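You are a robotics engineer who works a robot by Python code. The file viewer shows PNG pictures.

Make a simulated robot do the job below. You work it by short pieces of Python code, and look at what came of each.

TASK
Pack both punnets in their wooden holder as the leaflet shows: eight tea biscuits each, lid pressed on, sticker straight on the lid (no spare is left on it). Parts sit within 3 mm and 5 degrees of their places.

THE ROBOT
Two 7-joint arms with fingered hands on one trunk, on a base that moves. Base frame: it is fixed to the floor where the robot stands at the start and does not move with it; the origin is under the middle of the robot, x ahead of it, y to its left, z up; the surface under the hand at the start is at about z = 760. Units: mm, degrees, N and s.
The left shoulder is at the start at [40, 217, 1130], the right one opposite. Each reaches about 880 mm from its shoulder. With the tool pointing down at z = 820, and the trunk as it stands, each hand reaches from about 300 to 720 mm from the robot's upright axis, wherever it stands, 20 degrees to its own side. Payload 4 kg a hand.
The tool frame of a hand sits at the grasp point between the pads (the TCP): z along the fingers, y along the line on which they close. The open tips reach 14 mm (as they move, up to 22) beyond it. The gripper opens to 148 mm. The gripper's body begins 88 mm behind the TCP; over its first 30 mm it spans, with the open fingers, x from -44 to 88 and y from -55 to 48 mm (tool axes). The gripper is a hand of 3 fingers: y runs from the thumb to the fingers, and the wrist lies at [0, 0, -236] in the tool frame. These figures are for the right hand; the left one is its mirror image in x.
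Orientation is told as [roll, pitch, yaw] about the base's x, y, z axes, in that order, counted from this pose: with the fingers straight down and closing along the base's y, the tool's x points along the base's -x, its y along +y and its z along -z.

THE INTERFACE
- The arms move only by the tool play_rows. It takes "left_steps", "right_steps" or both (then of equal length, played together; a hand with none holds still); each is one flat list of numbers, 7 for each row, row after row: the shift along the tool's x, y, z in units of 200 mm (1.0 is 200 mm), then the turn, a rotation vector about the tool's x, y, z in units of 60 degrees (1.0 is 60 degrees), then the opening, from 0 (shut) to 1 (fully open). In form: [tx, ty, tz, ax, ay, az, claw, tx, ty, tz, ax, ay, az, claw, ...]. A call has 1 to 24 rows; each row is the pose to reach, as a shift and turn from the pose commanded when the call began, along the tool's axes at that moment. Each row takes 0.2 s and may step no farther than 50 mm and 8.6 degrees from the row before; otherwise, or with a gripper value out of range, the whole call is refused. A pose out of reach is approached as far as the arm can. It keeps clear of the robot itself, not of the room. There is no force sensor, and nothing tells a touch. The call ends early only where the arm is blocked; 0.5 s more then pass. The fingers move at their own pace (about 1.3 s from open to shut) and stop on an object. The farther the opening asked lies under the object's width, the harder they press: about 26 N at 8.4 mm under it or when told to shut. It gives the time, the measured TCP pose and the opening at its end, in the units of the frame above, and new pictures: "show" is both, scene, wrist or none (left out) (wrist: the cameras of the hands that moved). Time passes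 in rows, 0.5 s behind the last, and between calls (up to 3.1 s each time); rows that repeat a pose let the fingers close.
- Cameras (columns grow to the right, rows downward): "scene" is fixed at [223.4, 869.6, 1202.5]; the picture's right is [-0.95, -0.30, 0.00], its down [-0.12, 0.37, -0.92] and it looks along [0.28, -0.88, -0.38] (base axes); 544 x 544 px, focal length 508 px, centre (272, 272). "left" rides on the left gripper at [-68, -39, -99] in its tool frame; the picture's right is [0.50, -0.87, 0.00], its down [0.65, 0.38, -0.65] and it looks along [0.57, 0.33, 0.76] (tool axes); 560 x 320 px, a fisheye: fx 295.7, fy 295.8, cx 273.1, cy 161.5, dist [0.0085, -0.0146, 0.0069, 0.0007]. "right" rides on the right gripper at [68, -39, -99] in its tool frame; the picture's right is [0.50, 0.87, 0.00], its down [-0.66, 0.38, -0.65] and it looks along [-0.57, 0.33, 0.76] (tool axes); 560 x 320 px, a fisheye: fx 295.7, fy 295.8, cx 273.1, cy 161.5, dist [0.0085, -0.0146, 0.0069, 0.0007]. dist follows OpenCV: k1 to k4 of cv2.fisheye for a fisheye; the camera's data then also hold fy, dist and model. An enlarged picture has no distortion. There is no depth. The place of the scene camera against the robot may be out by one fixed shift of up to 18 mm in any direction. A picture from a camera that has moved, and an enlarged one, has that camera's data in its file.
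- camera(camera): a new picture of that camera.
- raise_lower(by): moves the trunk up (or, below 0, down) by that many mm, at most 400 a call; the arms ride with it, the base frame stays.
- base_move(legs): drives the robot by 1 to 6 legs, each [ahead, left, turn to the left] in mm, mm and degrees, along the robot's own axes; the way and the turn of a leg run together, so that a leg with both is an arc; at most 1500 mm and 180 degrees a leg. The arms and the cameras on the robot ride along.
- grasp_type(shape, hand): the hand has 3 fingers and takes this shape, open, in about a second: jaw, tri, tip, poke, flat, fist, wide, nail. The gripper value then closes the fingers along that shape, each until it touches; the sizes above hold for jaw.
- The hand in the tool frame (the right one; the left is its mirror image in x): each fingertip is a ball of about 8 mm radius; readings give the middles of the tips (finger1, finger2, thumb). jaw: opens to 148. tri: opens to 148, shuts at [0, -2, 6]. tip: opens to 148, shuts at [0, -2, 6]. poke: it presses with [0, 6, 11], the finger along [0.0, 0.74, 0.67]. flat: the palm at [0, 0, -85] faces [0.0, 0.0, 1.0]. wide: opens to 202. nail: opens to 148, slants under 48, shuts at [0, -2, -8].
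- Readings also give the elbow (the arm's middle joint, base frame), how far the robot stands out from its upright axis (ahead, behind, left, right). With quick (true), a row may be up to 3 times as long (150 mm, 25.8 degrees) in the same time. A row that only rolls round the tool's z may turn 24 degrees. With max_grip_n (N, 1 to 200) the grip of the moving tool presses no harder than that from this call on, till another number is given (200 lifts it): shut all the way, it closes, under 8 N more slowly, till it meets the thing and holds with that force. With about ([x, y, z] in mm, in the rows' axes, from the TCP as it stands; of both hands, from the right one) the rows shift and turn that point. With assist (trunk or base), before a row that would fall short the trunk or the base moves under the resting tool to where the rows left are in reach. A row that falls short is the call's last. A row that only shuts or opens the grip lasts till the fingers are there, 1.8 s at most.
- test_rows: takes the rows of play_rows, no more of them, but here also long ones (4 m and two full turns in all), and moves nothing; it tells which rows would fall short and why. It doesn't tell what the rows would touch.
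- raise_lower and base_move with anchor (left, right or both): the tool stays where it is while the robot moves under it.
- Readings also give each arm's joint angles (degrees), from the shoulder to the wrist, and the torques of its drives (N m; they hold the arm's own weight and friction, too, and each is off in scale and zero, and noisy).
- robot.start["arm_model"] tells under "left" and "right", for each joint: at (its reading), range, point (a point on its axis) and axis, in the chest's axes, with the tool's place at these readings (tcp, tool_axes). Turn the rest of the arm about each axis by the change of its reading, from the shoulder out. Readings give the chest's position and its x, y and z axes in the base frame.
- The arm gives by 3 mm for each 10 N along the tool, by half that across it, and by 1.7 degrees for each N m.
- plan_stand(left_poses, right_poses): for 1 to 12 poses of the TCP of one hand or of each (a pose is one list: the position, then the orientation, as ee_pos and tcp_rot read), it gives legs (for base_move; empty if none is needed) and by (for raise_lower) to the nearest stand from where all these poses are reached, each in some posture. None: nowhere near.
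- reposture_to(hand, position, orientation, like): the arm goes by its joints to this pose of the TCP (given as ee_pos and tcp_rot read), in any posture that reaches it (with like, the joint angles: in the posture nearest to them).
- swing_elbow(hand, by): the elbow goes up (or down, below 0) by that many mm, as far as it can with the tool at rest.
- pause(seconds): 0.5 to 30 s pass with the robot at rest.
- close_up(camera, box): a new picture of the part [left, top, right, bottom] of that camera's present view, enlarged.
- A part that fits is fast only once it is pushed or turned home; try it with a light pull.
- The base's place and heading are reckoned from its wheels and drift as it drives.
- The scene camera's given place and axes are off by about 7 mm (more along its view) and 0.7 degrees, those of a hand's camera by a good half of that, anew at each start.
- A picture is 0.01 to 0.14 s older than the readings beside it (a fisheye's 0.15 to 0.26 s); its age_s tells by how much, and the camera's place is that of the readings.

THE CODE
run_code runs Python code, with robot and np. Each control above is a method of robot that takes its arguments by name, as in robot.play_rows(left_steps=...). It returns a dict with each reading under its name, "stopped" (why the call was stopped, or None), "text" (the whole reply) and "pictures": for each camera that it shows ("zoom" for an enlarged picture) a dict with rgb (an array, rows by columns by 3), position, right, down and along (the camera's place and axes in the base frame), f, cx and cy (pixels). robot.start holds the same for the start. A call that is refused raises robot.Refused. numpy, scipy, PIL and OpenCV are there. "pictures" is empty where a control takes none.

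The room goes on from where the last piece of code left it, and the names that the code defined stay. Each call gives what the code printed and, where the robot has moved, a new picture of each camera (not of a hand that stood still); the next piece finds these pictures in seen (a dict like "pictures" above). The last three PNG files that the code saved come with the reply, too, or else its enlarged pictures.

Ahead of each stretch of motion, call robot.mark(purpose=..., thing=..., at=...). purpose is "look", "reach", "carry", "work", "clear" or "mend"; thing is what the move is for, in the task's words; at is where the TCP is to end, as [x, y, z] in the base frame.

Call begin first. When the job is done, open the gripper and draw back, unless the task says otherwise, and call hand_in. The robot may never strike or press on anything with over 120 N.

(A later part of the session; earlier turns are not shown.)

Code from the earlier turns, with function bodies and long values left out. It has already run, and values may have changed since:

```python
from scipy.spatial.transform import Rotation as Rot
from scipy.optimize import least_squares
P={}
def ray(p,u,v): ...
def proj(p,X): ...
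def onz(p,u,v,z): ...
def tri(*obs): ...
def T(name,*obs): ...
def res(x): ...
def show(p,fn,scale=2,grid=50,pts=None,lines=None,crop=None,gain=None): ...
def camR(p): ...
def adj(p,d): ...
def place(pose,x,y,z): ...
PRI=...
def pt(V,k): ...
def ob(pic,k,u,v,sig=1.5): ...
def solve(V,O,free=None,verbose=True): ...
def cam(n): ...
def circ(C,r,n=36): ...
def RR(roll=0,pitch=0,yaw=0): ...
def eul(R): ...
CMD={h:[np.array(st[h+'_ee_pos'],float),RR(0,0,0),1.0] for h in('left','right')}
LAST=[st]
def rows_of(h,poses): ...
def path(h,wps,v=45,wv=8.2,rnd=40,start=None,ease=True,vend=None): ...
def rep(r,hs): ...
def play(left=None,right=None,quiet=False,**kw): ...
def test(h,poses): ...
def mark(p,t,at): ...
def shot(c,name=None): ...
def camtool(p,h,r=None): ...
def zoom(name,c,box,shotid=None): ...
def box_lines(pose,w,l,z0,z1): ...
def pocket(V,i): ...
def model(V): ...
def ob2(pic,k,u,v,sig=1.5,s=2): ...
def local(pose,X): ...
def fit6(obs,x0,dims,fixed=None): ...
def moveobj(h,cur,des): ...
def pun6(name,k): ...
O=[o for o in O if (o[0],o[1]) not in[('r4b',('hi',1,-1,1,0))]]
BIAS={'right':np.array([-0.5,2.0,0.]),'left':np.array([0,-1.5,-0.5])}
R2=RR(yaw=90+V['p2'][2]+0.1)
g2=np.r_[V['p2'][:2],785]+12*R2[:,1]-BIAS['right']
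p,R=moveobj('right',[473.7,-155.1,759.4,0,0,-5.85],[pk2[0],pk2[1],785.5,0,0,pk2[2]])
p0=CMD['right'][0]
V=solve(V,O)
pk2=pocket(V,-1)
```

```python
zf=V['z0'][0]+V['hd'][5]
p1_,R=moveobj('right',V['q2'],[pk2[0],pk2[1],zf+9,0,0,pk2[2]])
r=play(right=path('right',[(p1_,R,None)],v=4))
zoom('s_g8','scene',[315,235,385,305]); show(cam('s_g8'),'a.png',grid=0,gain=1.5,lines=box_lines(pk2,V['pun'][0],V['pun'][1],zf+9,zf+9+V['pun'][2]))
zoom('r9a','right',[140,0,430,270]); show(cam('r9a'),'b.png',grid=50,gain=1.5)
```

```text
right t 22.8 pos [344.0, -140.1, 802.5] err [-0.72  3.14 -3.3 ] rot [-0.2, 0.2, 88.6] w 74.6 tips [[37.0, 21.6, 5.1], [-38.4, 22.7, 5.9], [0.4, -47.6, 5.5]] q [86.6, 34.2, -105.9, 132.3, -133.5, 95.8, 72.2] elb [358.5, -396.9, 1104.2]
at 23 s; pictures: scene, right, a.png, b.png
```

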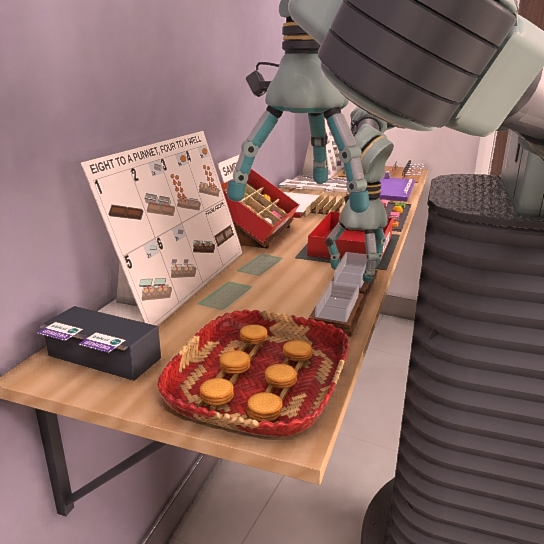

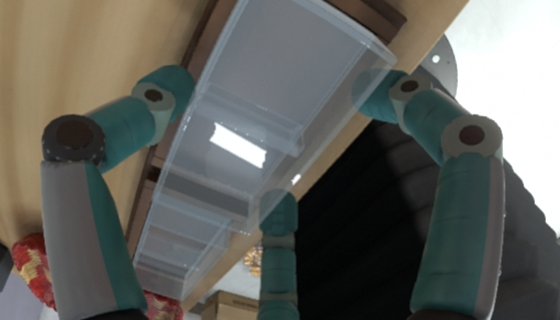

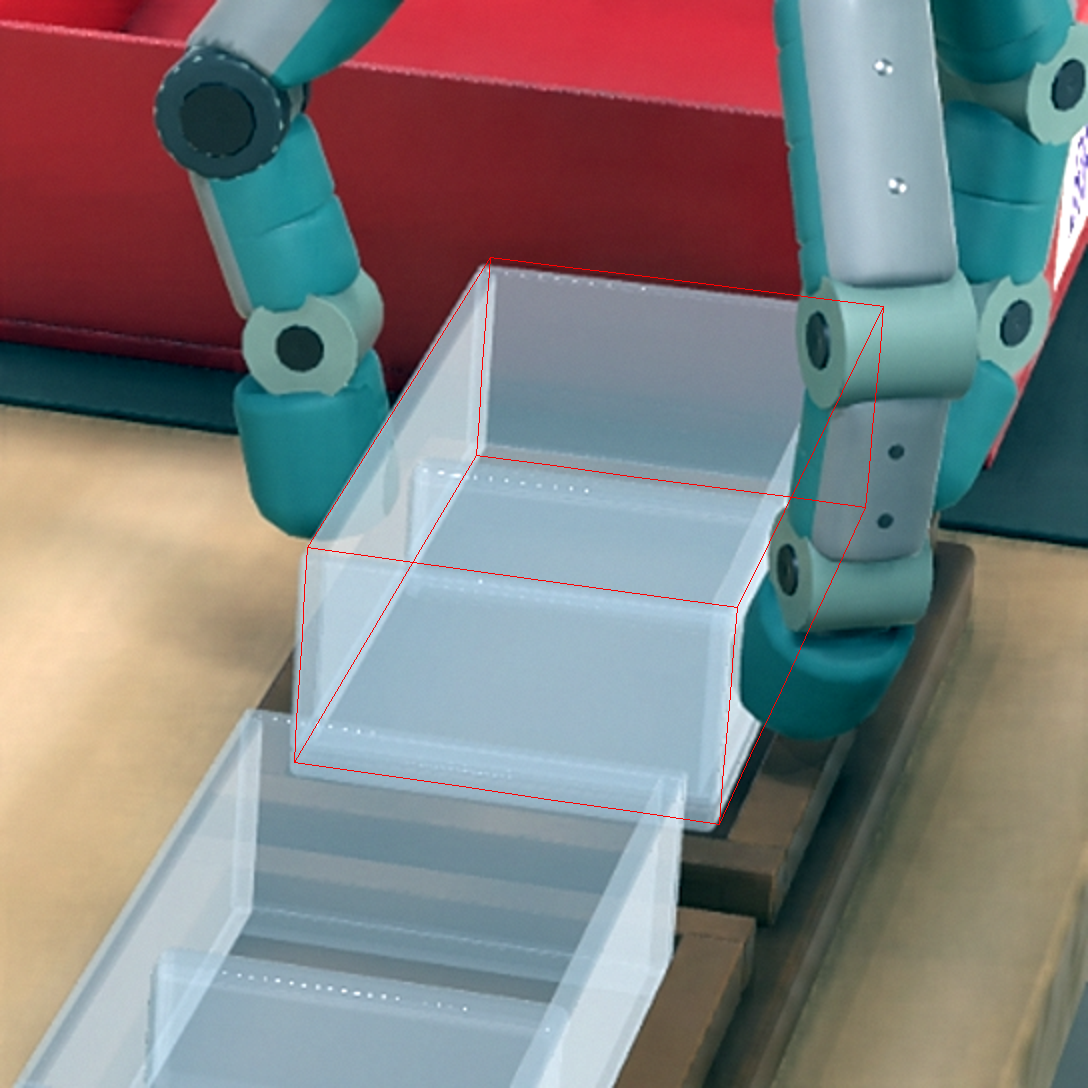

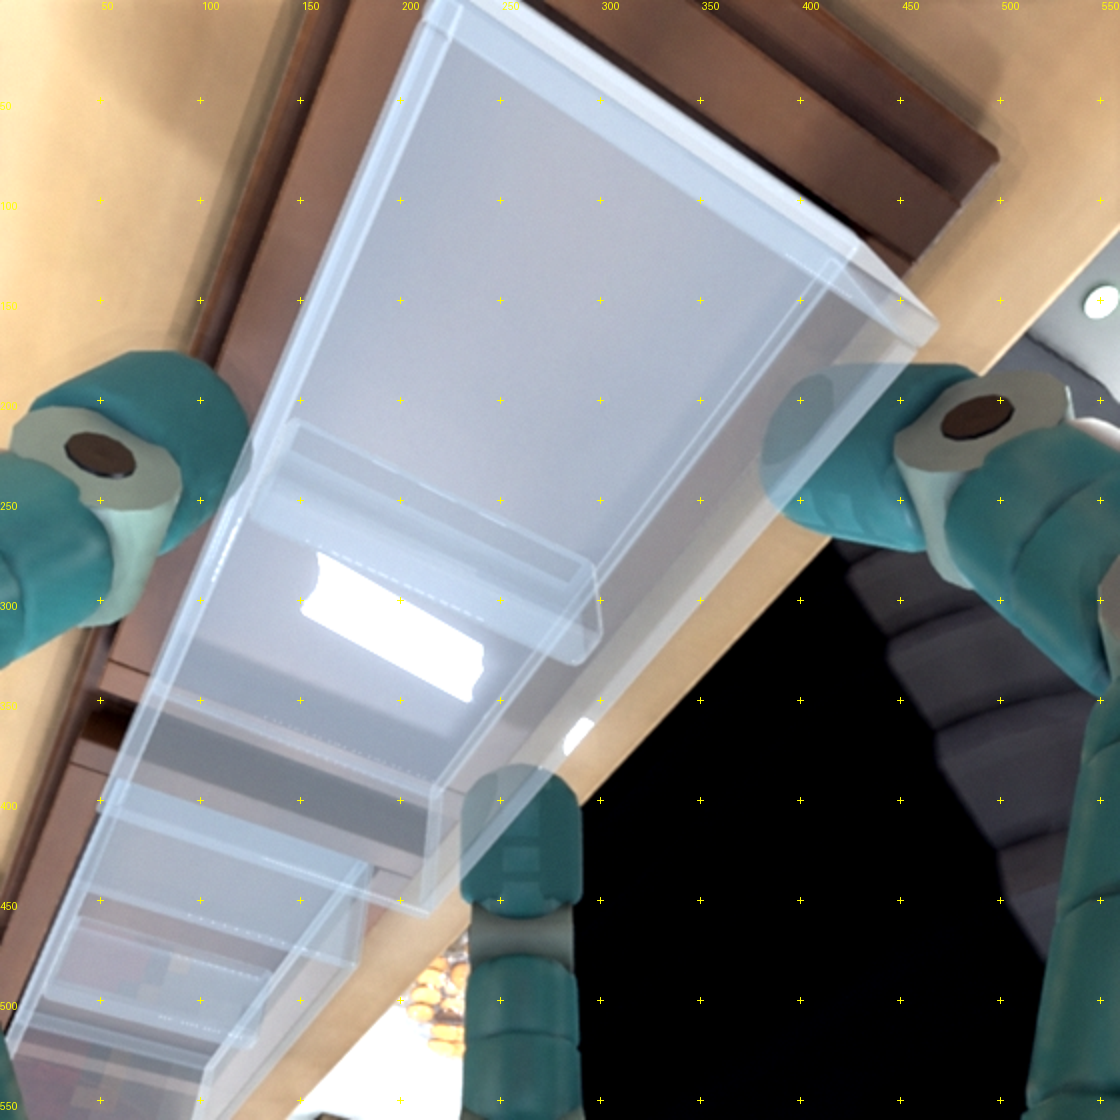

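```python
p,R,w=CMD['right']
r=play(right=path('right',[(p+[-0.3,0,-8.5],R,None)],v=4))
zoom('s_g9','scene',[315,235,385,305]); show(cam('s_g9'),'a.png',grid=0,gain=1.5,lines=box_lines(pk2,V['pun'][0],V['pun'][1],zf,zf+V['pun'][2]))
```

```text
right t 23.9 pos [344.2, -141.6, 797.3] err [-0.22  1.64  0.  ] rot [-0.2, 0.2, 88.6] w 74.7 tips [[37.0, 21.6, 5.1], [-38.4, 22.7, 5.9], [0.4, -47.6, 5.5]] q [85.7, 34.2, -106.4, 131.9, -134.5, 95.4, 72.3] elb [355.8, -398.4, 1098.6]
at 24 s; pictures: scene, right, a.png
```

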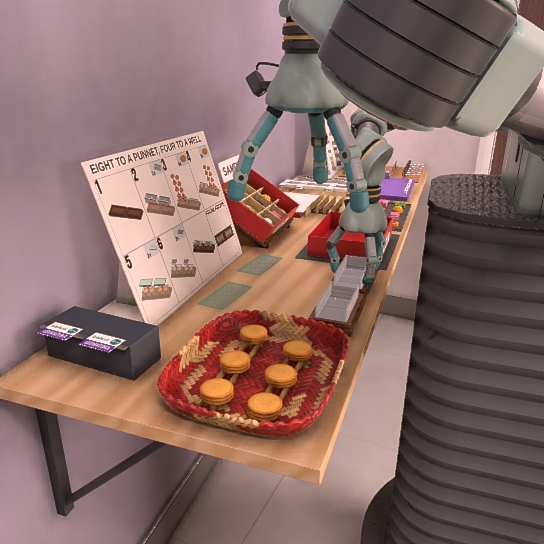

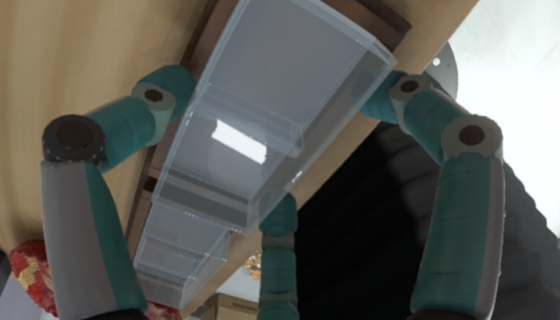

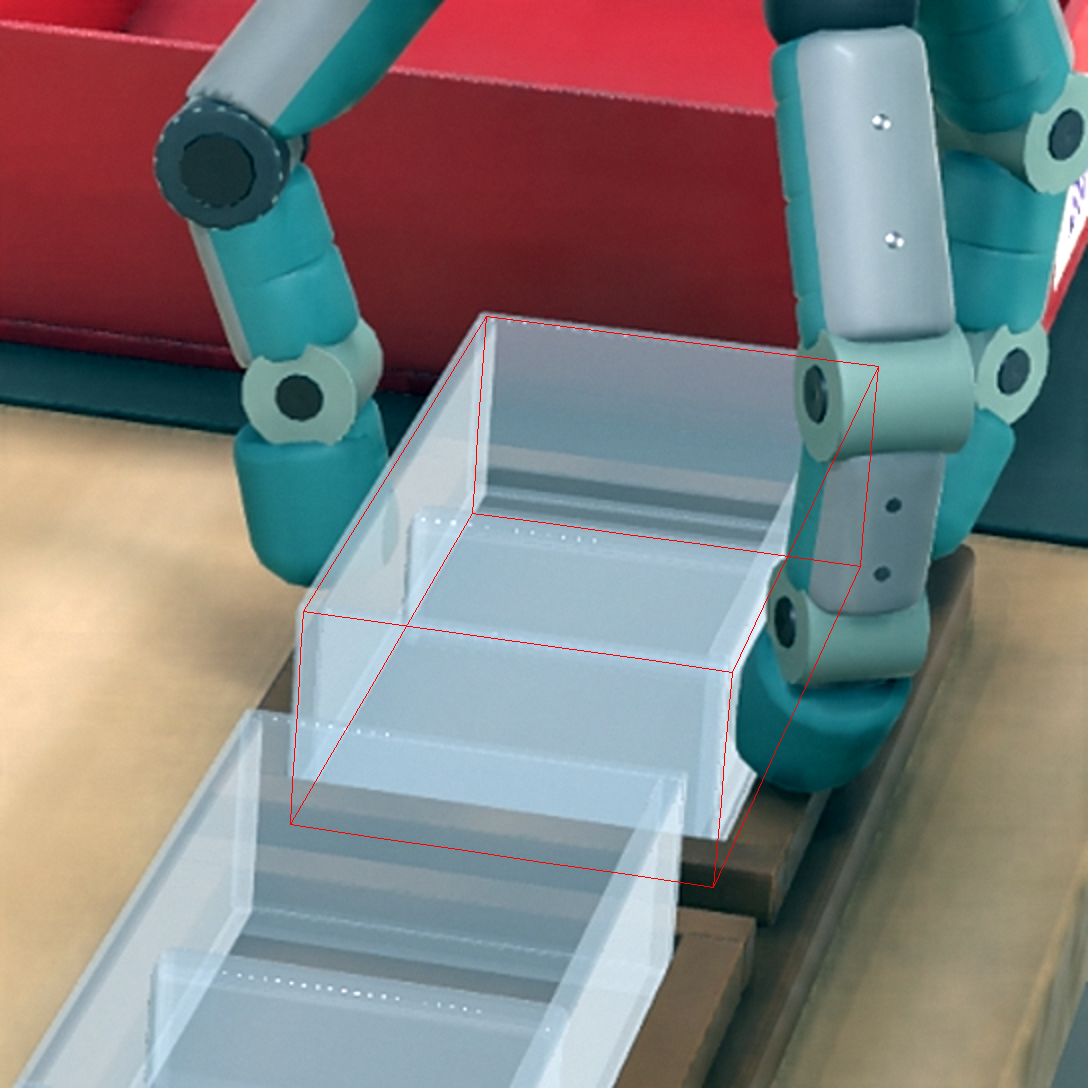

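```python
park=[470,-370,930]
for yw in (0,-60,60):
    Lp=[([386,181,830],RR(yaw=yw),.4),([386,181,778],RR(yaw=yw),.4),([357,36,830],RR(yaw=yw),.4),([353,-168,818],RR(yaw=yw),.4),([464,321,778],RR(yaw=yw),.4)]
    Rp=[(park,RR(yaw=85),.6)]*5
    print(yw,robot.test_rows(left_steps=rows_of('left',Lp),right_steps=rows_of('right',Rp))['text'])
c=cam('s_bis')
# rails and basket rim
for nm,u,v in [('rail ends c',52,380),('',108,397),('rail d end',490,148)]: print(nm,onz(c,u,v,765.5))
c=cam('l_bask')
for u,v in[(312,126),(392,72),(322,135),(395,85),(352,178),(415,135),(354,192),(432,147)]: print(onz(c,u,v,765.5))
c=cam('r_bask')
for u,v in[(137,342),(165,358),(125,366),(152,380),(155,250),(180,222)]: print(onz(c,u,v,765.5))
```

```text
0 every row is in reach
left fingertips at the last pose, as now bent (base frame): [[534.0, 363.0, 771.0], [392.0, 363.0, 771.0], [463.0, 240.0, 771.0]]
right fingertips at the last pose, as now bent (base frame): [[443.0, -403.0, 924.0], [449.0, -329.0, 923.0], [515.0, -373.0, 923.0]]
-60 every row is in reach
left fingertips at the last pose, as now bent (base frame): [[534.0, 281.0, 771.0], [463.0, 404.0, 771.0], [392.0, 281.0, 771.0]]
right fingertips at the last pose, as now bent (base frame): [[443.0, -403.0, 924.0], [449.0, -329.0, 923.0], [515.0, -373.0, 923.0]]
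60 every row is in reach
left fingertips at the last pose, as now bent (base frame): [[463.0, 404.0, 771.0], [392.0, 281.0, 771.0], [534.0, 281.0, 771.0]]
right fingertips at the last pose, as now bent (base frame): [[443.0, -403.0, 924.0], [449.0, -329.0, 923.0], [515.0, -373.0, 923.0]]
rail ends c [481.88 341.22 765.5 ]
 [459.3 343.5 765.5]
rail d end [375.12 135.52 765.5 ]
[403.42 311.65 765.5 ]
[402.56 275.09 765.5 ]
[399.02 310.1  765.5 ]
[398.56 276.37 765.5 ]
[380.82 308.64 765.5 ]
[380.88 278.64 765.5 ]
[376.24 310.87 765.5 ]
[374.07 275.05 765.5 ]
[457.98 187.38 765.5 ]
[457.02 220.68 765.5 ]
[479.96 196.65 765.5 ]
[478.45 228.95 765.5 ]
[396.77 139.01 765.5 ]
[374.02 138.75 765.5 ]
at 24 s; pictures: scene
```

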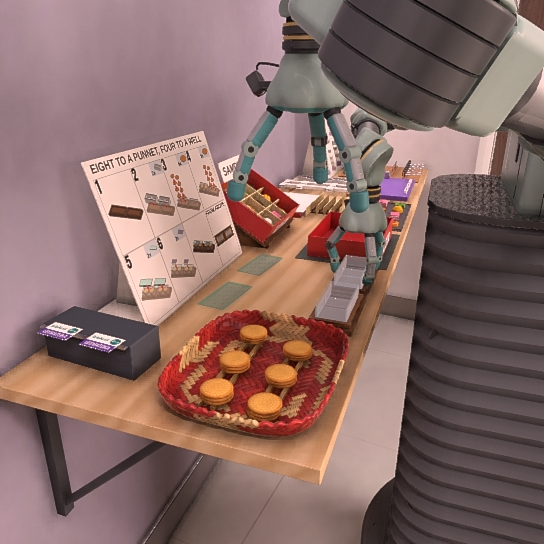

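```python
p,R,w=CMD['right']
mark('clear','second punnet',park)
r=play(right=[(p,R,92/148)],quiet=True)
mark('reach','tea biscuits',[386.4,182,777])
rp=path('right',[(p+[0,0,75],None,None),(park,RR(yaw=85),100)],v=42,rnd=40)
lp=path('left',[([386.4,183,880],RR(),62),([386.4,183,825],RR(),56)],v=42)
r=play(left=lp,right=rp)
zoom('l1a','left',[170,0,390,200]); show(cam('l1a'),'a.png')
zoom('s_p1','scene',[305,245,385,325]); show(cam('s_p1'),'b.png',grid=0,gain=1.5,lines=sum([box_lines(pocket(V,i),V['pun'][0],V['pun'][1],zf,zf+V['pun'][2])[1:2] for i in(1,-1)],[]))
```

```text
left t 28.6 pos [388.0, 183.0, 823.7] err [ 1.6  0.  -1.3] rot [0.2, 0.1, 0.0] w 57.0 tips [[-31.0, 18.4, 5.5], [31.0, 18.0, 5.8], [0.0, -35.8, 6.5]] q [77.5, 47.4, -89.7, 126.6, -135.5, 105.6, -44.0] elb [303.2, 466.4, 1071.0]
right t 28.6 pos [468.2, -367.1, 929.6] err [-1.8  2.9 -0.4] rot [0.0, -0.3, 84.7] w 98.2 tips [[49.8, 28.8, 5.9], [-49.8, 28.9, 5.8], [0.1, -56.5, 6.3]] q [107.7, 60.1, -107.4, 104.6, -115.3, 104.1, 15.5] elb [240.7, -516.6, 1186.0]
at 29 s; pictures: scene, right, left, a.png, b.png
```

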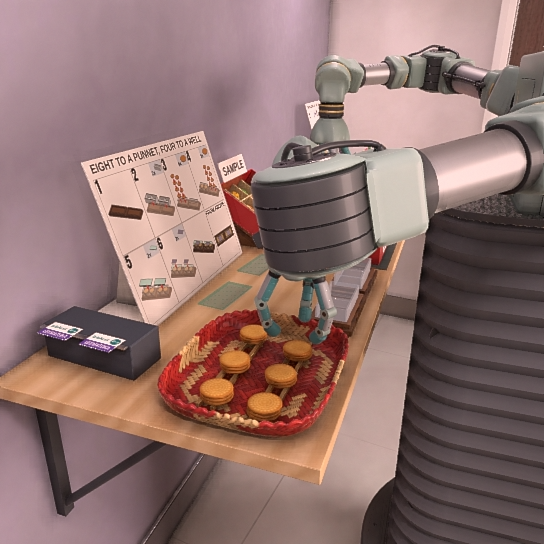

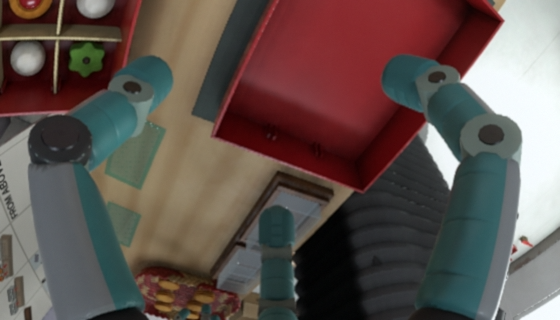

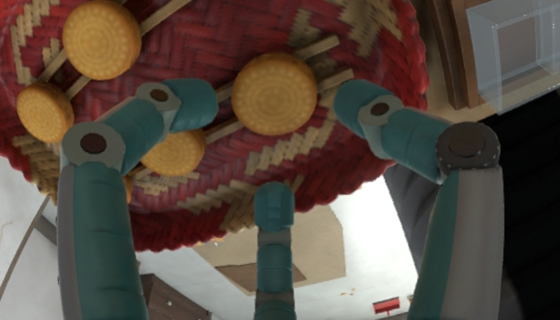

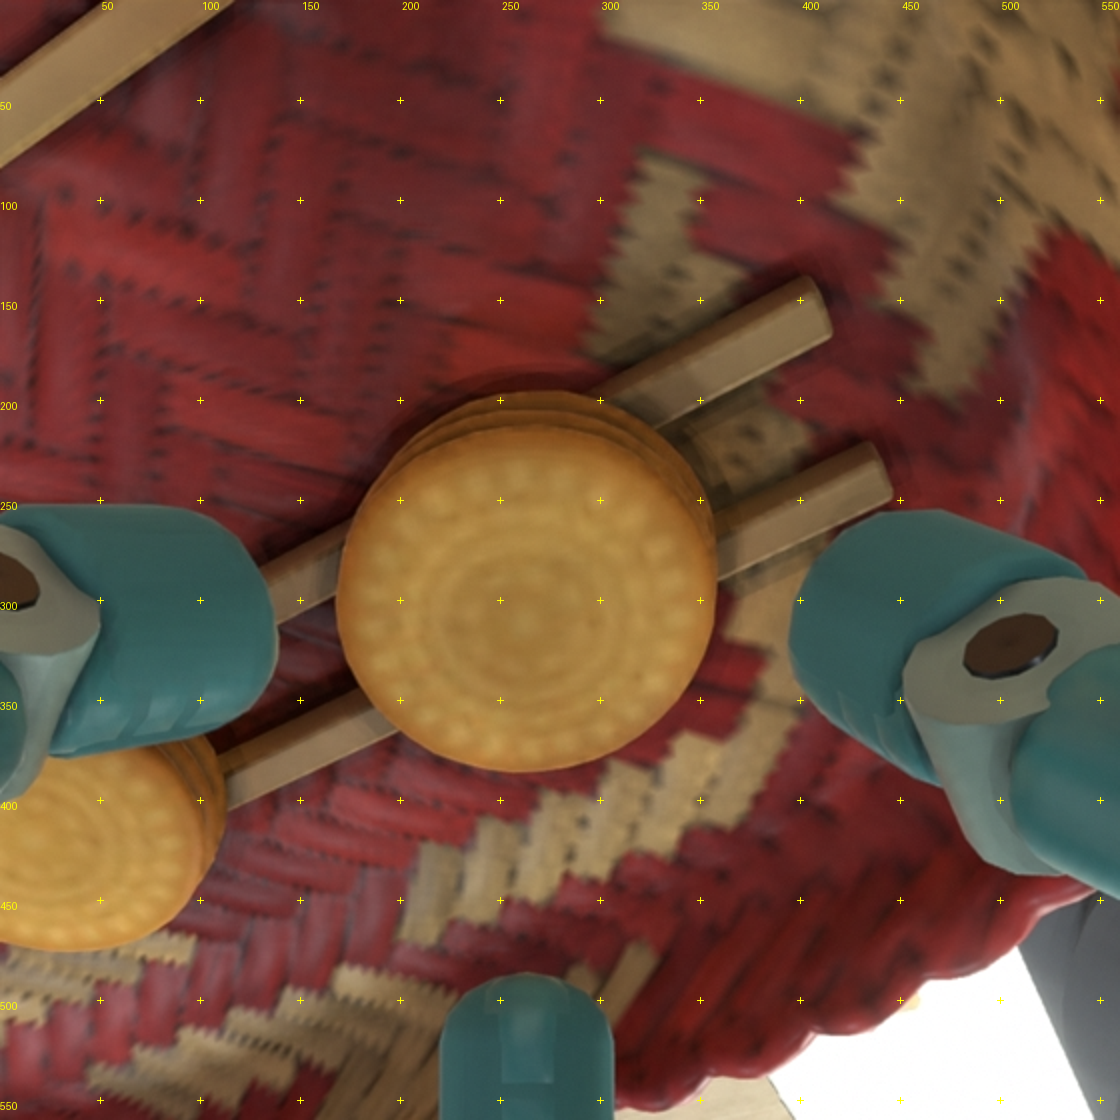

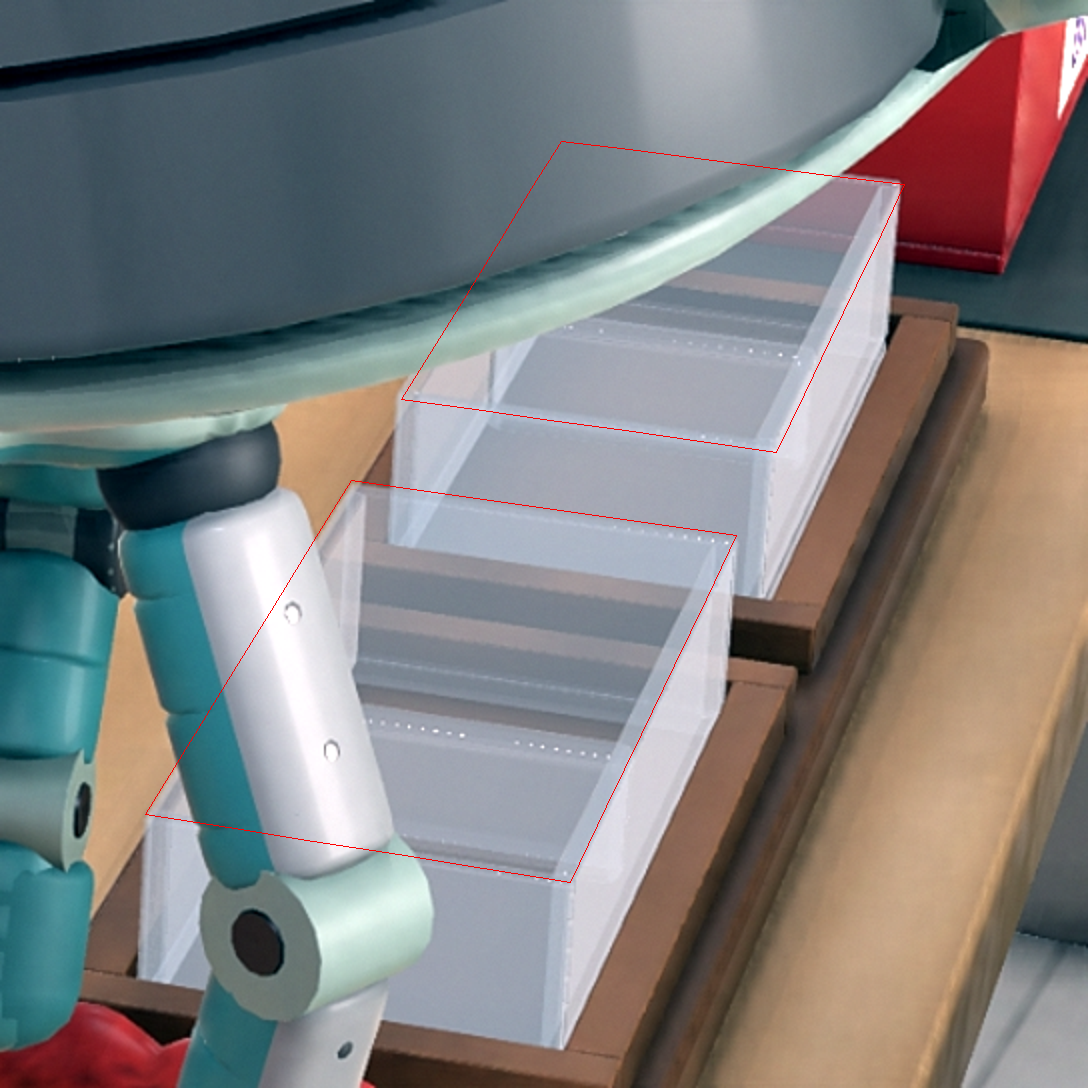

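```python
from scipy.ndimage import map_coordinates, gaussian_filter
BR=23.0; RHO=2.4; BT=5.5
def rays(p,uv):
    uv=np.asarray(uv,float); d=((uv[:,0]-p['cx'])/p['f'])[:,None]*np.array(p['right'])+((uv[:,1]-p['cy'])/p['f'])[:,None]*np.array(p['down'])+np.array(p['along'])
    return d/np.linalg.norm(d,axis=1)[:,None]
def outline(p,C,ang,R=None,nrm=None):
    R=BR if R is None else R
    e1,e2=np.array([1.,0,0]),np.array([0,1.,0])
    if nrm is not None:
        n=np.array(nrm)/np.linalg.norm(nrm); e1=np.cross(e2,n);e1/=np.linalg.norm(e1);e2=np.cross(n,e1)
    rad=np.cos(ang)[:,None]*e1+np.sin(ang)[:,None]*e2; tan=-np.sin(ang)[:,None]*e1+np.cos(ang)[:,None]*e2
    c=np.array(C)+(R-RHO)*rad; v=c-p['position']; n=np.cross(tan,v); n/=np.linalg.norm(n,axis=1)[:,None]; n*=np.sign((n*rad).sum(1))[:,None]
    return c+RHO*n
def score(rgb):
    g=gaussian_filter(rgb.astype(float),(1,1,0)); return (g[...,1]-g[...,2])*1.0+0.3*(g[...,0]-g[...,2])
def edges(p,C,ang,span=8,sc=None):
    sc=score(p['rgb']) if sc is None else sc
    q=proj(p,outline(p,C,ang)); q2=proj(p,outline(p,C,ang+.01)); t=q2-q; n=np.stack([t[:,1],-t[:,0]],1); n/=np.linalg.norm(n,axis=1)[:,None]
    n*=np.sign(((q-proj(p,C))*n).sum(1))[:,None]; s=np.arange(-span,span+.01,.25); E=[]
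    for qi,ni,a in zip(q,n,ang):
        pts=qi+s[:,None]*ni
        if pts.min()<1 or pts.max()>p['rgb'].shape[0]-2: continue
        pr=map_coordinates(sc,[pts[:,1]-.5,pts[:,0]-.5],order=1); g=-np.gradient(pr,s); i=g.argmax()
        if g[i]>4 and 1<i<len(s)-2: E.append((a,*pts[i],*ni))
    return np.array(E)
def eres(p,C,E,R=None,nrm=None):
    return ((proj(p,outline(p,C,E[:,0],R,nrm))-E[:,1:3])*E[:,3:5]).sum(1)
def farang(p,C,half=100,n=60):
    v=np.array(C)-p['position']; a0=np.arctan2(v[1],v[0]); return a0+np.radians(np.linspace(-half,half,n))
def fitdisc(p,C,half=100,fixz=False,span=(14,6,4),ang=None,mask=None):
    C=np.array(C,float); sc=score(p['rgb'])
    for sp in span:
        E=edges(p,C,farang(p,C,half) if ang is None else ang,sp,sc)
        if fixz: s=least_squares(lambda x:eres(p,np.r_[x,C[2]],E),C[:2],loss='cauchy',f_scale=.7); C=np.r_[s.x,C[2]]
        else: s=least_squares(lambda x:eres(p,x,E),C,loss='cauchy',f_scale=.7); C=s.x
    return C,E,np.median(np.abs(s.fun))
AA=np.linspace(0,2*np.pi,49)
cs=cam('s_bis'); SB={}
for k in 'abcdef':
    c0=onz(cs,*{'a':(266,103),'b':(193,210),'c':(122,323),'d':(437,167),'e':(371,262),'f':(309,380)}[k],779.5)
    C,E,e=fitdisc(cs,c0,half=95,fixz=True); C2,_,e2=fitdisc(cs,C,half=95,span=(4,)); SB[k]=(C,E); print(k,C,len(E),round(e,2),C2,round(e2,2))
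cl=cam('l1a'); C,E,e=fitdisc(cl,onz(cl,263,299,779.5),half=110); print(C,len(E),e); LD=(C,E)
s=least_squares(lambda x:np.r_[eres(cs,x[:3],SB['d'][1],x[3]),eres(cl,x[:3],E,x[3])],np.r_[C,23],loss='cauchy'); print('joint',s.x)
show(cl,'a.png',lines=[outline(cl,C-[0,0,BT*i],AA) for i in range(3)],grid=0,crop=(130,160,400,430),scale=4)
zoom('s_d1','scene',[255,300,340,370]); c2=cam('s_d1')
def tipsw(h,r=None,cmd=False):
    r=r or LAST[0]; R=CMD[h][1] if cmd else RR(*r[h+'_tcp_rot']); p=CMD[h][0] if cmd else np.array(r[h+'_ee_pos'])
    return [p+R@np.array(t) for t in r[h+'_fingertips']]
def ball(p,C,r=8):
    v=np.array(C)-p['position']; v/=np.linalg.norm(v); a=np.cross(v,[0,0,1.]);a/=np.linalg.norm(a);b=np.cross(v,a)
    return np.array(C)+r*(np.cos(AA)[:,None]*a+np.sin(AA)[:,None]*b)
show(c2,'b.png',lines=[outline(c2,SB['d'][0]-[0,0,BT*i],AA) for i in range(3)]+[ball(c2,t) for t in tipsw('left')],grid=0)
zoom('l1b','left',[150,20,400,250]); c3=cam('l1b'); show(c3,'c.png',lines=[ball(c3,t) for t in tipsw('left')],grid=0)
print(camtool(P['l1b'],'left'))
```

```text
a [469.57 155.37 779.5 ] 60 0.13 [472.45 147.68 775.09] 0.14
b [467.73 243.4  779.5 ] 60 0.26 [465.32 248.99 783.17] 0.41
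c [463.35 320.87 779.5 ] 60 0.24 [460.98 325.84 783.21] 0.16
d [386.27 181.63 779.5 ] 60 0.24 [387.79 175.75 776.02] 0.14
e [390.84 256.35 779.5 ] 60 0.25 [393.16 248.56 774.33] 0.13
f [389.17 330.72 779.5 ] 60 0.24 [387.93 334.35 782.23] 0.18
[387.38 180.26 781.07] 58 0.24499322533231144
joint [386.28 180.95 778.97  23.24]
(array([-68.33, -41.76, -97.77]), array([[ 0.5 ,  0.66,  0.57],
       [-0.87,  0.38,  0.33],
       [-0.  , -0.65,  0.76]]))
at 29 s; pictures: a.png, b.png, c.png
```

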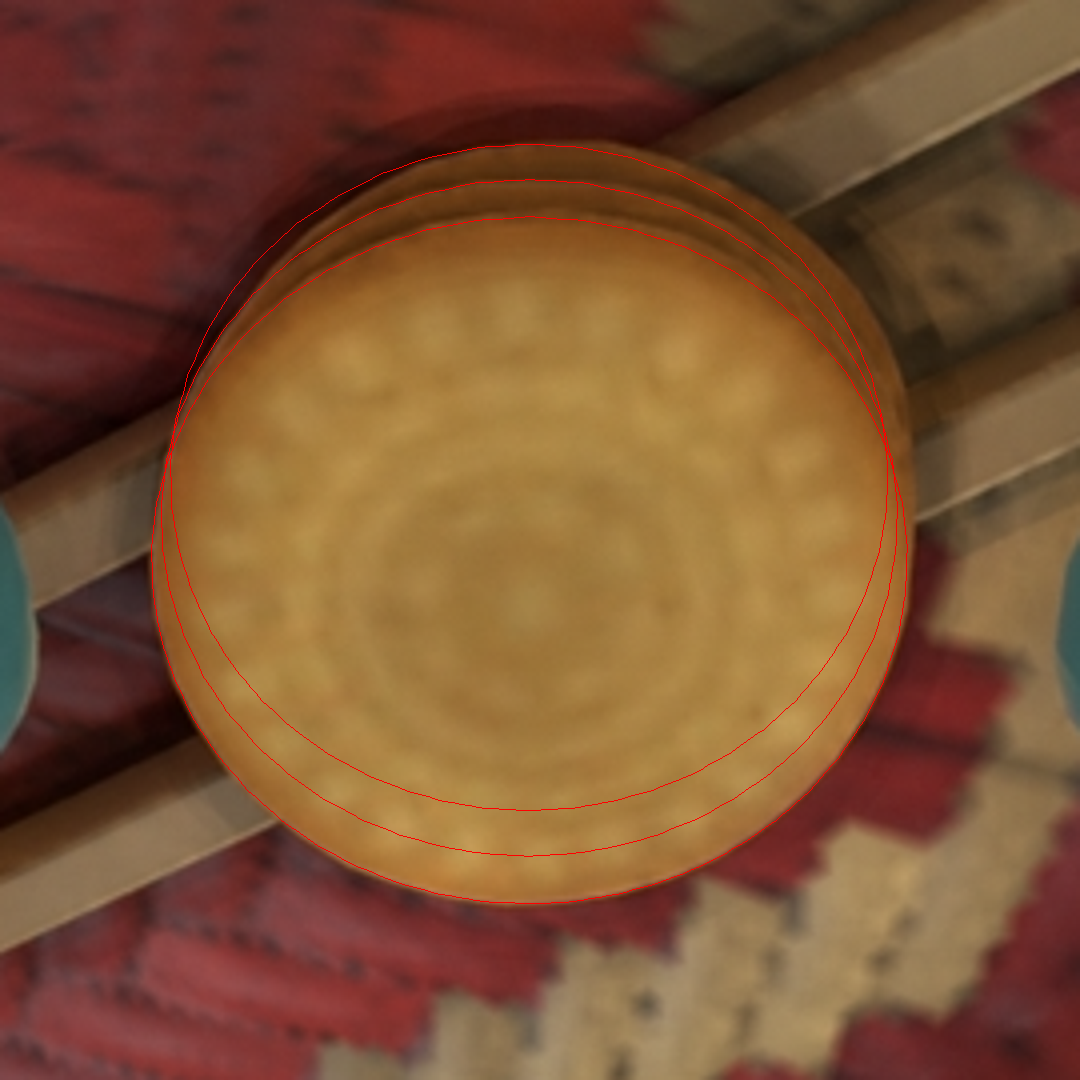

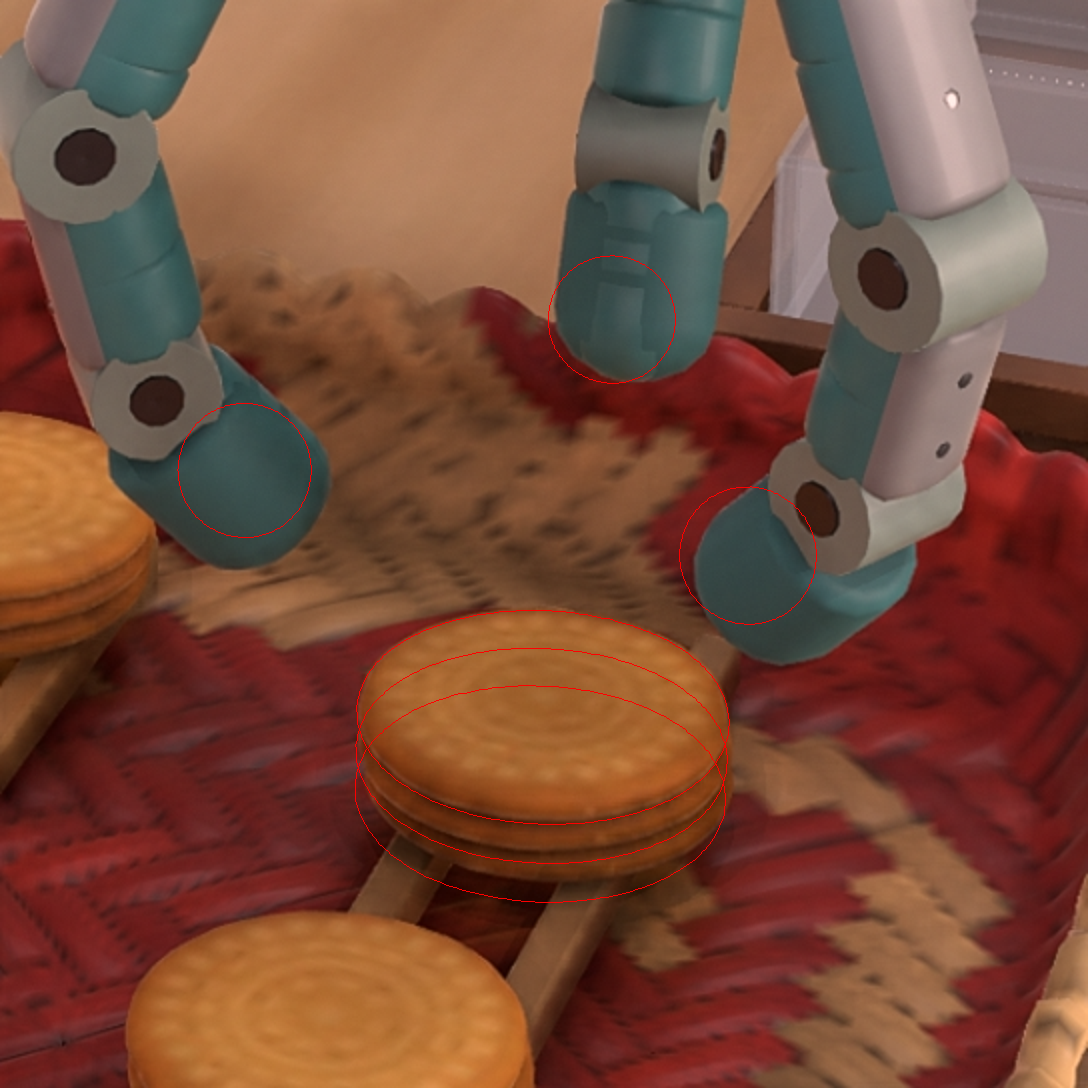

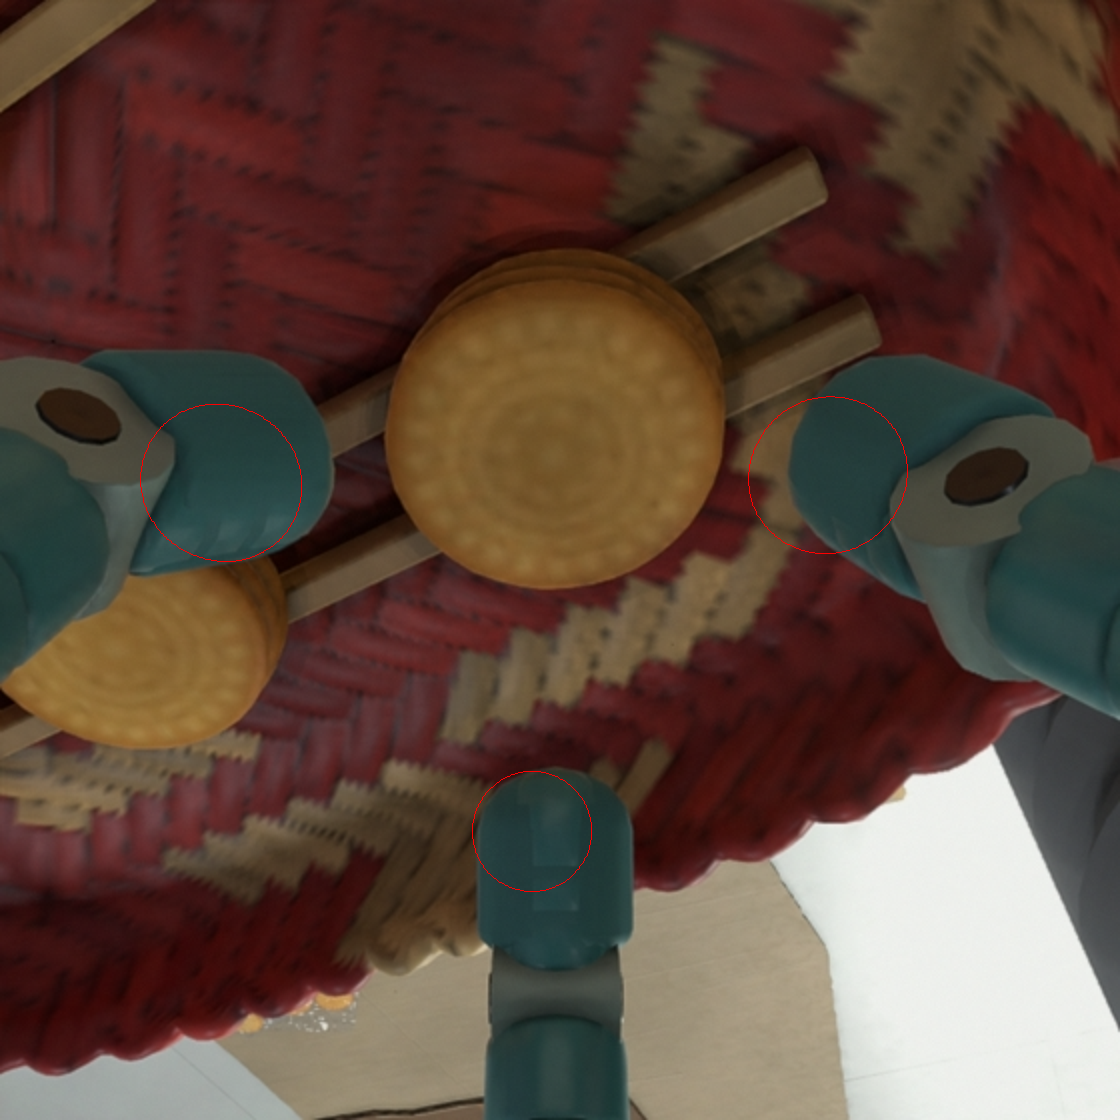

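```python
zoom('l1c','left',[55,65,185,195]); zoom('l1d','left',[365,70,505,200]); zoom('l1e','left',[230,170,320,260])
show(P['l1c'],'a.png');show(P['l1d'],'b.png');show(P['l1e'],'c.png')
```

```text
at 29 s; pictures: a.png, b.png, c.png
```

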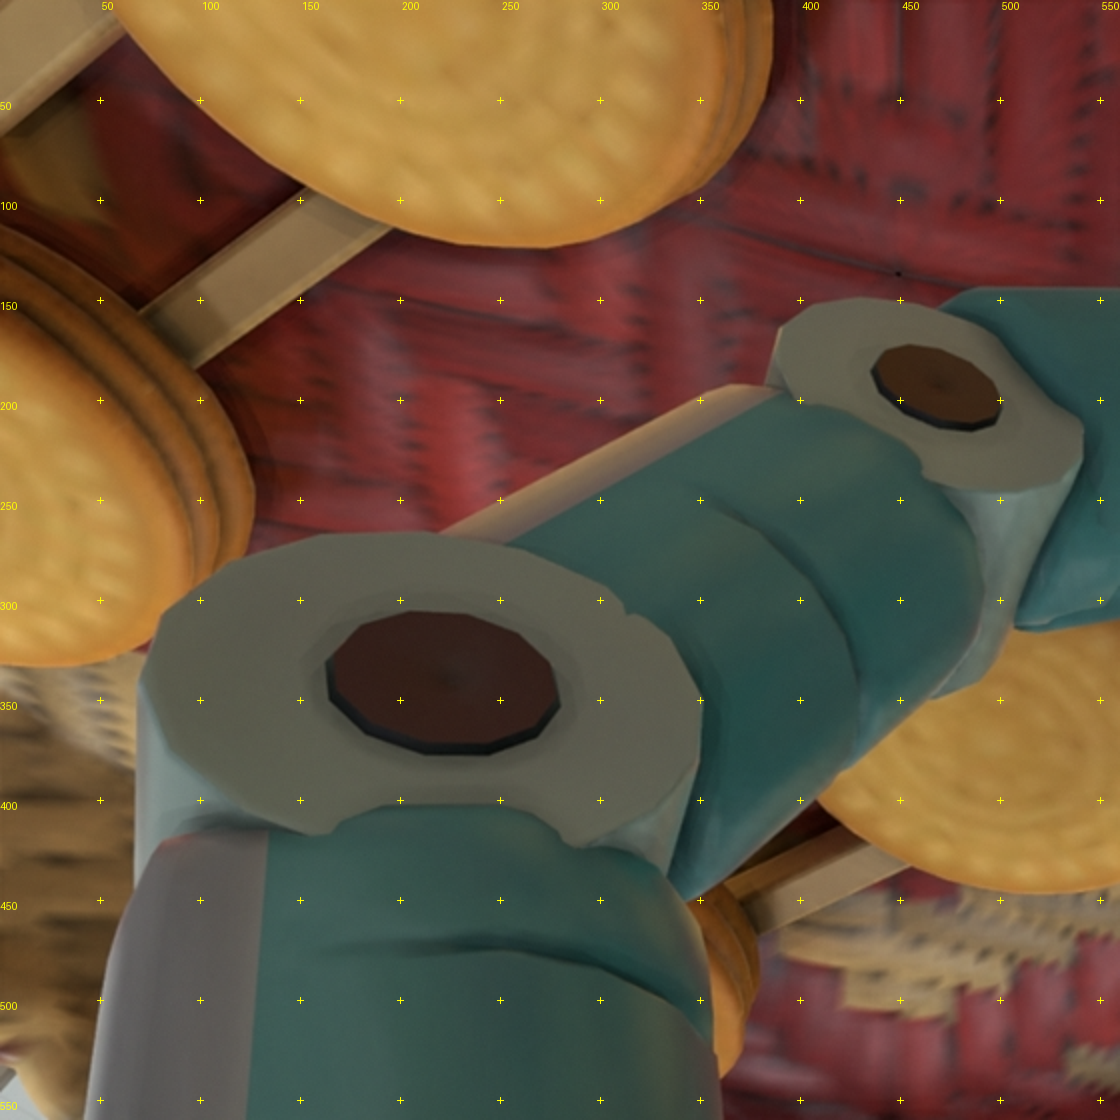

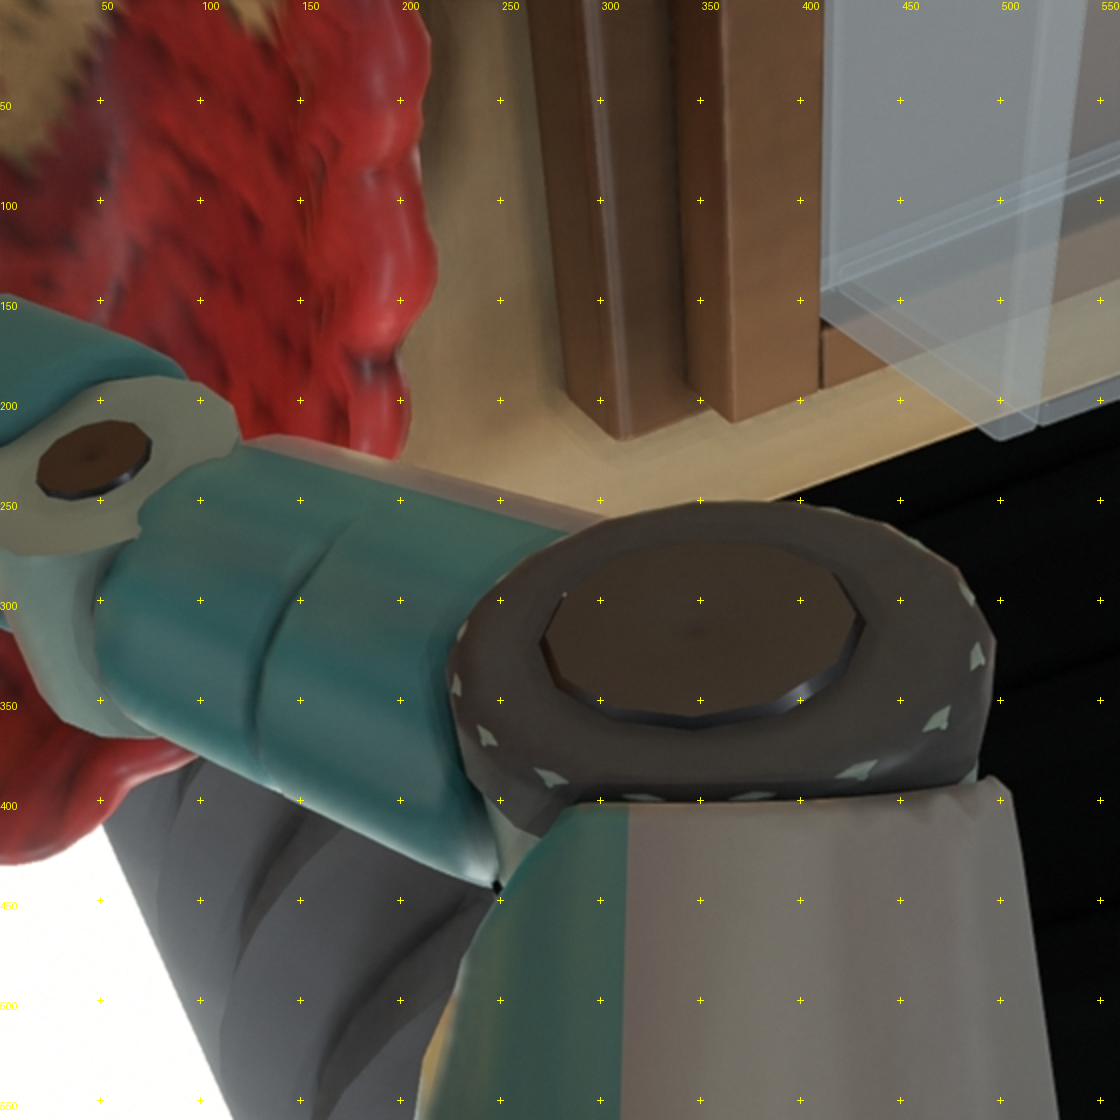

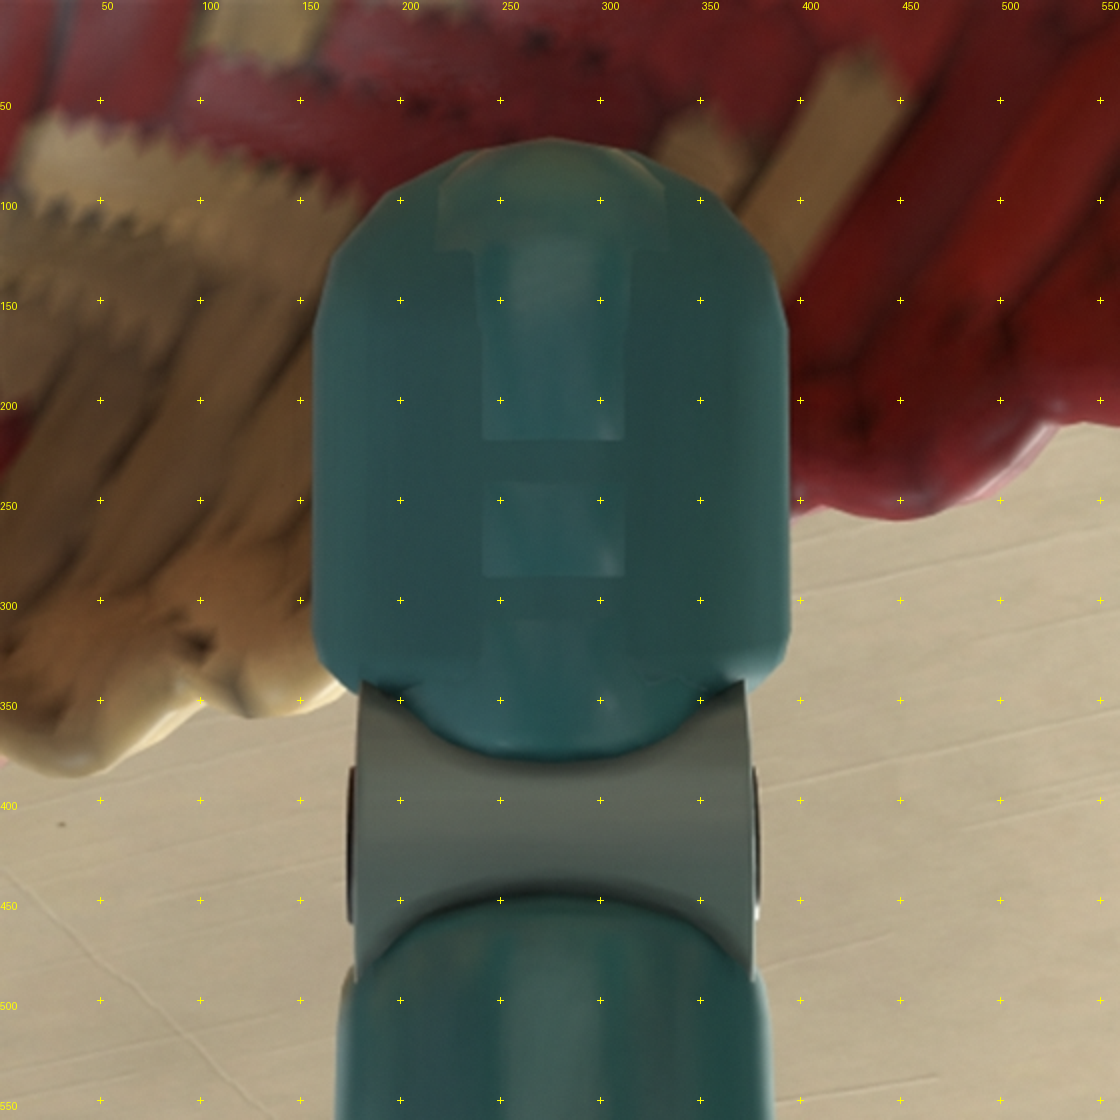

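```python
def nomcam(h):
    sx=1 if h=='right' else -1
    az=np.radians(30); pos=np.array([sx*68.,-39.3,-99]); al=np.array([-sx*np.cos(az)*0.654,np.sin(az)*0.654,0.7565]); al/=np.linalg.norm(al)
    rt=np.array([0.5,sx*np.cos(az),0]); dn=np.cross(al,rt); return pos,np.stack([rt,dn,al],1)
def handcam(p,h,pos,R,d):
    c,M=nomcam(h); M2=M@Rot.from_rotvec(np.radians(d[3:6])).as_matrix(); q=dict(p)
    q['position']=pos+R@(c+M@d[:3]); q['right'],q['down'],q['along']=(R@M2).T; return q
print(nomcam('left'),camtool(P['l1c'],'left')[1])
def cap(ang,c,side):
    a=np.radians(ang); e=np.array([np.cos(a),np.sin(a),0]); t=np.array([-np.sin(a),np.cos(a),0]); return c[0]*e+side*c[1]*t+np.array([0,0,c[2]])
def facing(ang,c,camt):
    return min((cap(ang,c,s) for s in(1,-1)),key=lambda X:np.linalg.norm(X-camt))
cs2=cam('s_d1'); p0,Rc,_=CMD['left']
def raydist(p,uv,C):
    o,d=ray(p,*uv); return np.linalg.norm(np.cross(C-o,d))
def f(x):
    d=x[:6]; pos=x[6:9]; R=Rot.from_rotvec(np.radians(x[9:12])).as_matrix()@Rc; cd=x[12:15]; cm=x[15:18]; Cb=x[18:21]; Rb=x[21]; r=[]
    W=lambda X:pos+R@X; hc=lambda n:handcam(P[n],'left',pos,R,d); ct=nomcam('left')[0]; st_=R.T@(cs2['position']-pos)
    for n,a,c,u,v in [('l1c',150,cd,937,385),('l1c',150,cm,444,679),('l1d',270,cd,93,456)]: r+=list((proj(hc(n),W(facing(a,c,ct)))[0]-[u/2,v/2])/2.5)
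    q=sorted([proj(hc('l1e'),W(cap(30,cd,s)))[0] for s in(1,-1)],key=lambda a:a[0]); r+=list((q[0]-[348/2,845/2])/[2,4])+list((q[1]-[759/2,843/2])/[2,4])
    for a,c,u,v in [(150,cd,157,401),(150,cm,85,157),(30,cd,817,510),(30,cm,883,279),(270,cd,717,155)]: r+=list((proj(cs2,W(facing(a,c,st_)))[0]-[u/2,v/2])/1.0)
    r+=[(raydist(hc('l1e'),(551/2,138/2),W(cap(30,[35.8,0,6],1)))-8)/.7,(raydist(cs2,(632/2,381/2),W(cap(270,[35.8,0,6],1)))-8)/.7]
    r+=list(eres(cs,Cb,SB['d'][1],Rb)/2)+list(eres(hc('l1a'),Cb,LD[1],Rb)/2)
    for k,u,v in [(('ho',1,-1,1,1),733,423),(('hi',1,-1,1,1),823,333)]: r+=list((proj(hc('l1d'),pt(V,k))[0]-[u/2,v/2])/4)
    r+=list(d[:3]/3)+list(d[3:]/.4)+list((pos-p0)/2.5)+list(x[9:12]/.3)
    return np.array(r)
s=least_squares(f,np.r_[np.zeros(6),p0,0,0,0,47,9,-10,60,10,-35,386,181,779,23],loss='soft_l1')
x=s.x; sd=np.sqrt(np.diag(np.linalg.inv(s.jac.T@s.jac)))
print('d',x[:6],sd[:6],'\npos',x[6:9],sd[6:9],x[9:12],'\ncaps',x[12:18],'\nbis',x[18:22],sd[18:22]); print(np.round(s.fun[:22],1),np.round(s.fun[-16:],1))
DL=x[:6].copy()
```

```text
(array([-68. , -39.3, -99. ]), array([[ 0.5 ,  0.66,  0.57],
       [-0.87,  0.38,  0.33],
       [ 0.  , -0.65,  0.76]])) [[ 0.5   0.66  0.57]
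 [-0.87  0.38  0.33]
 [-0.   -0.65  0.76]]
d [ 0.04 -0.4   1.87 -0.02 -0.24  0.15] [0.97 0.79 0.86 0.26 0.38 0.25] 
pos [385.69 184.69 824.41] [0.24 0.98 0.77] [-0.34 -0.15  0.83] 
caps [ 50.48   8.66 -10.8   59.27   9.51 -43.91] 
bis [385.56 184.52 781.19  23.03] [0.25 0.86 0.55 0.15]
[  0.3   1.1  -0.1   0.1  11.6 -16.2  -0.   -0.1  -1.2   0.1  -0.1   0.1   0.1   0.4  -0.6  -1.    0.   -0.2   2.5   1.   -0.3   0.2] [-0.2  0.2 -0.2 -0.4  0.  -0.1  0.6 -0.1 -0.6  0.4 -0.3  0.7 -0.2 -1.1 -0.5  2.8]
at 29 s; pictures: none, as the robot has not moved
```

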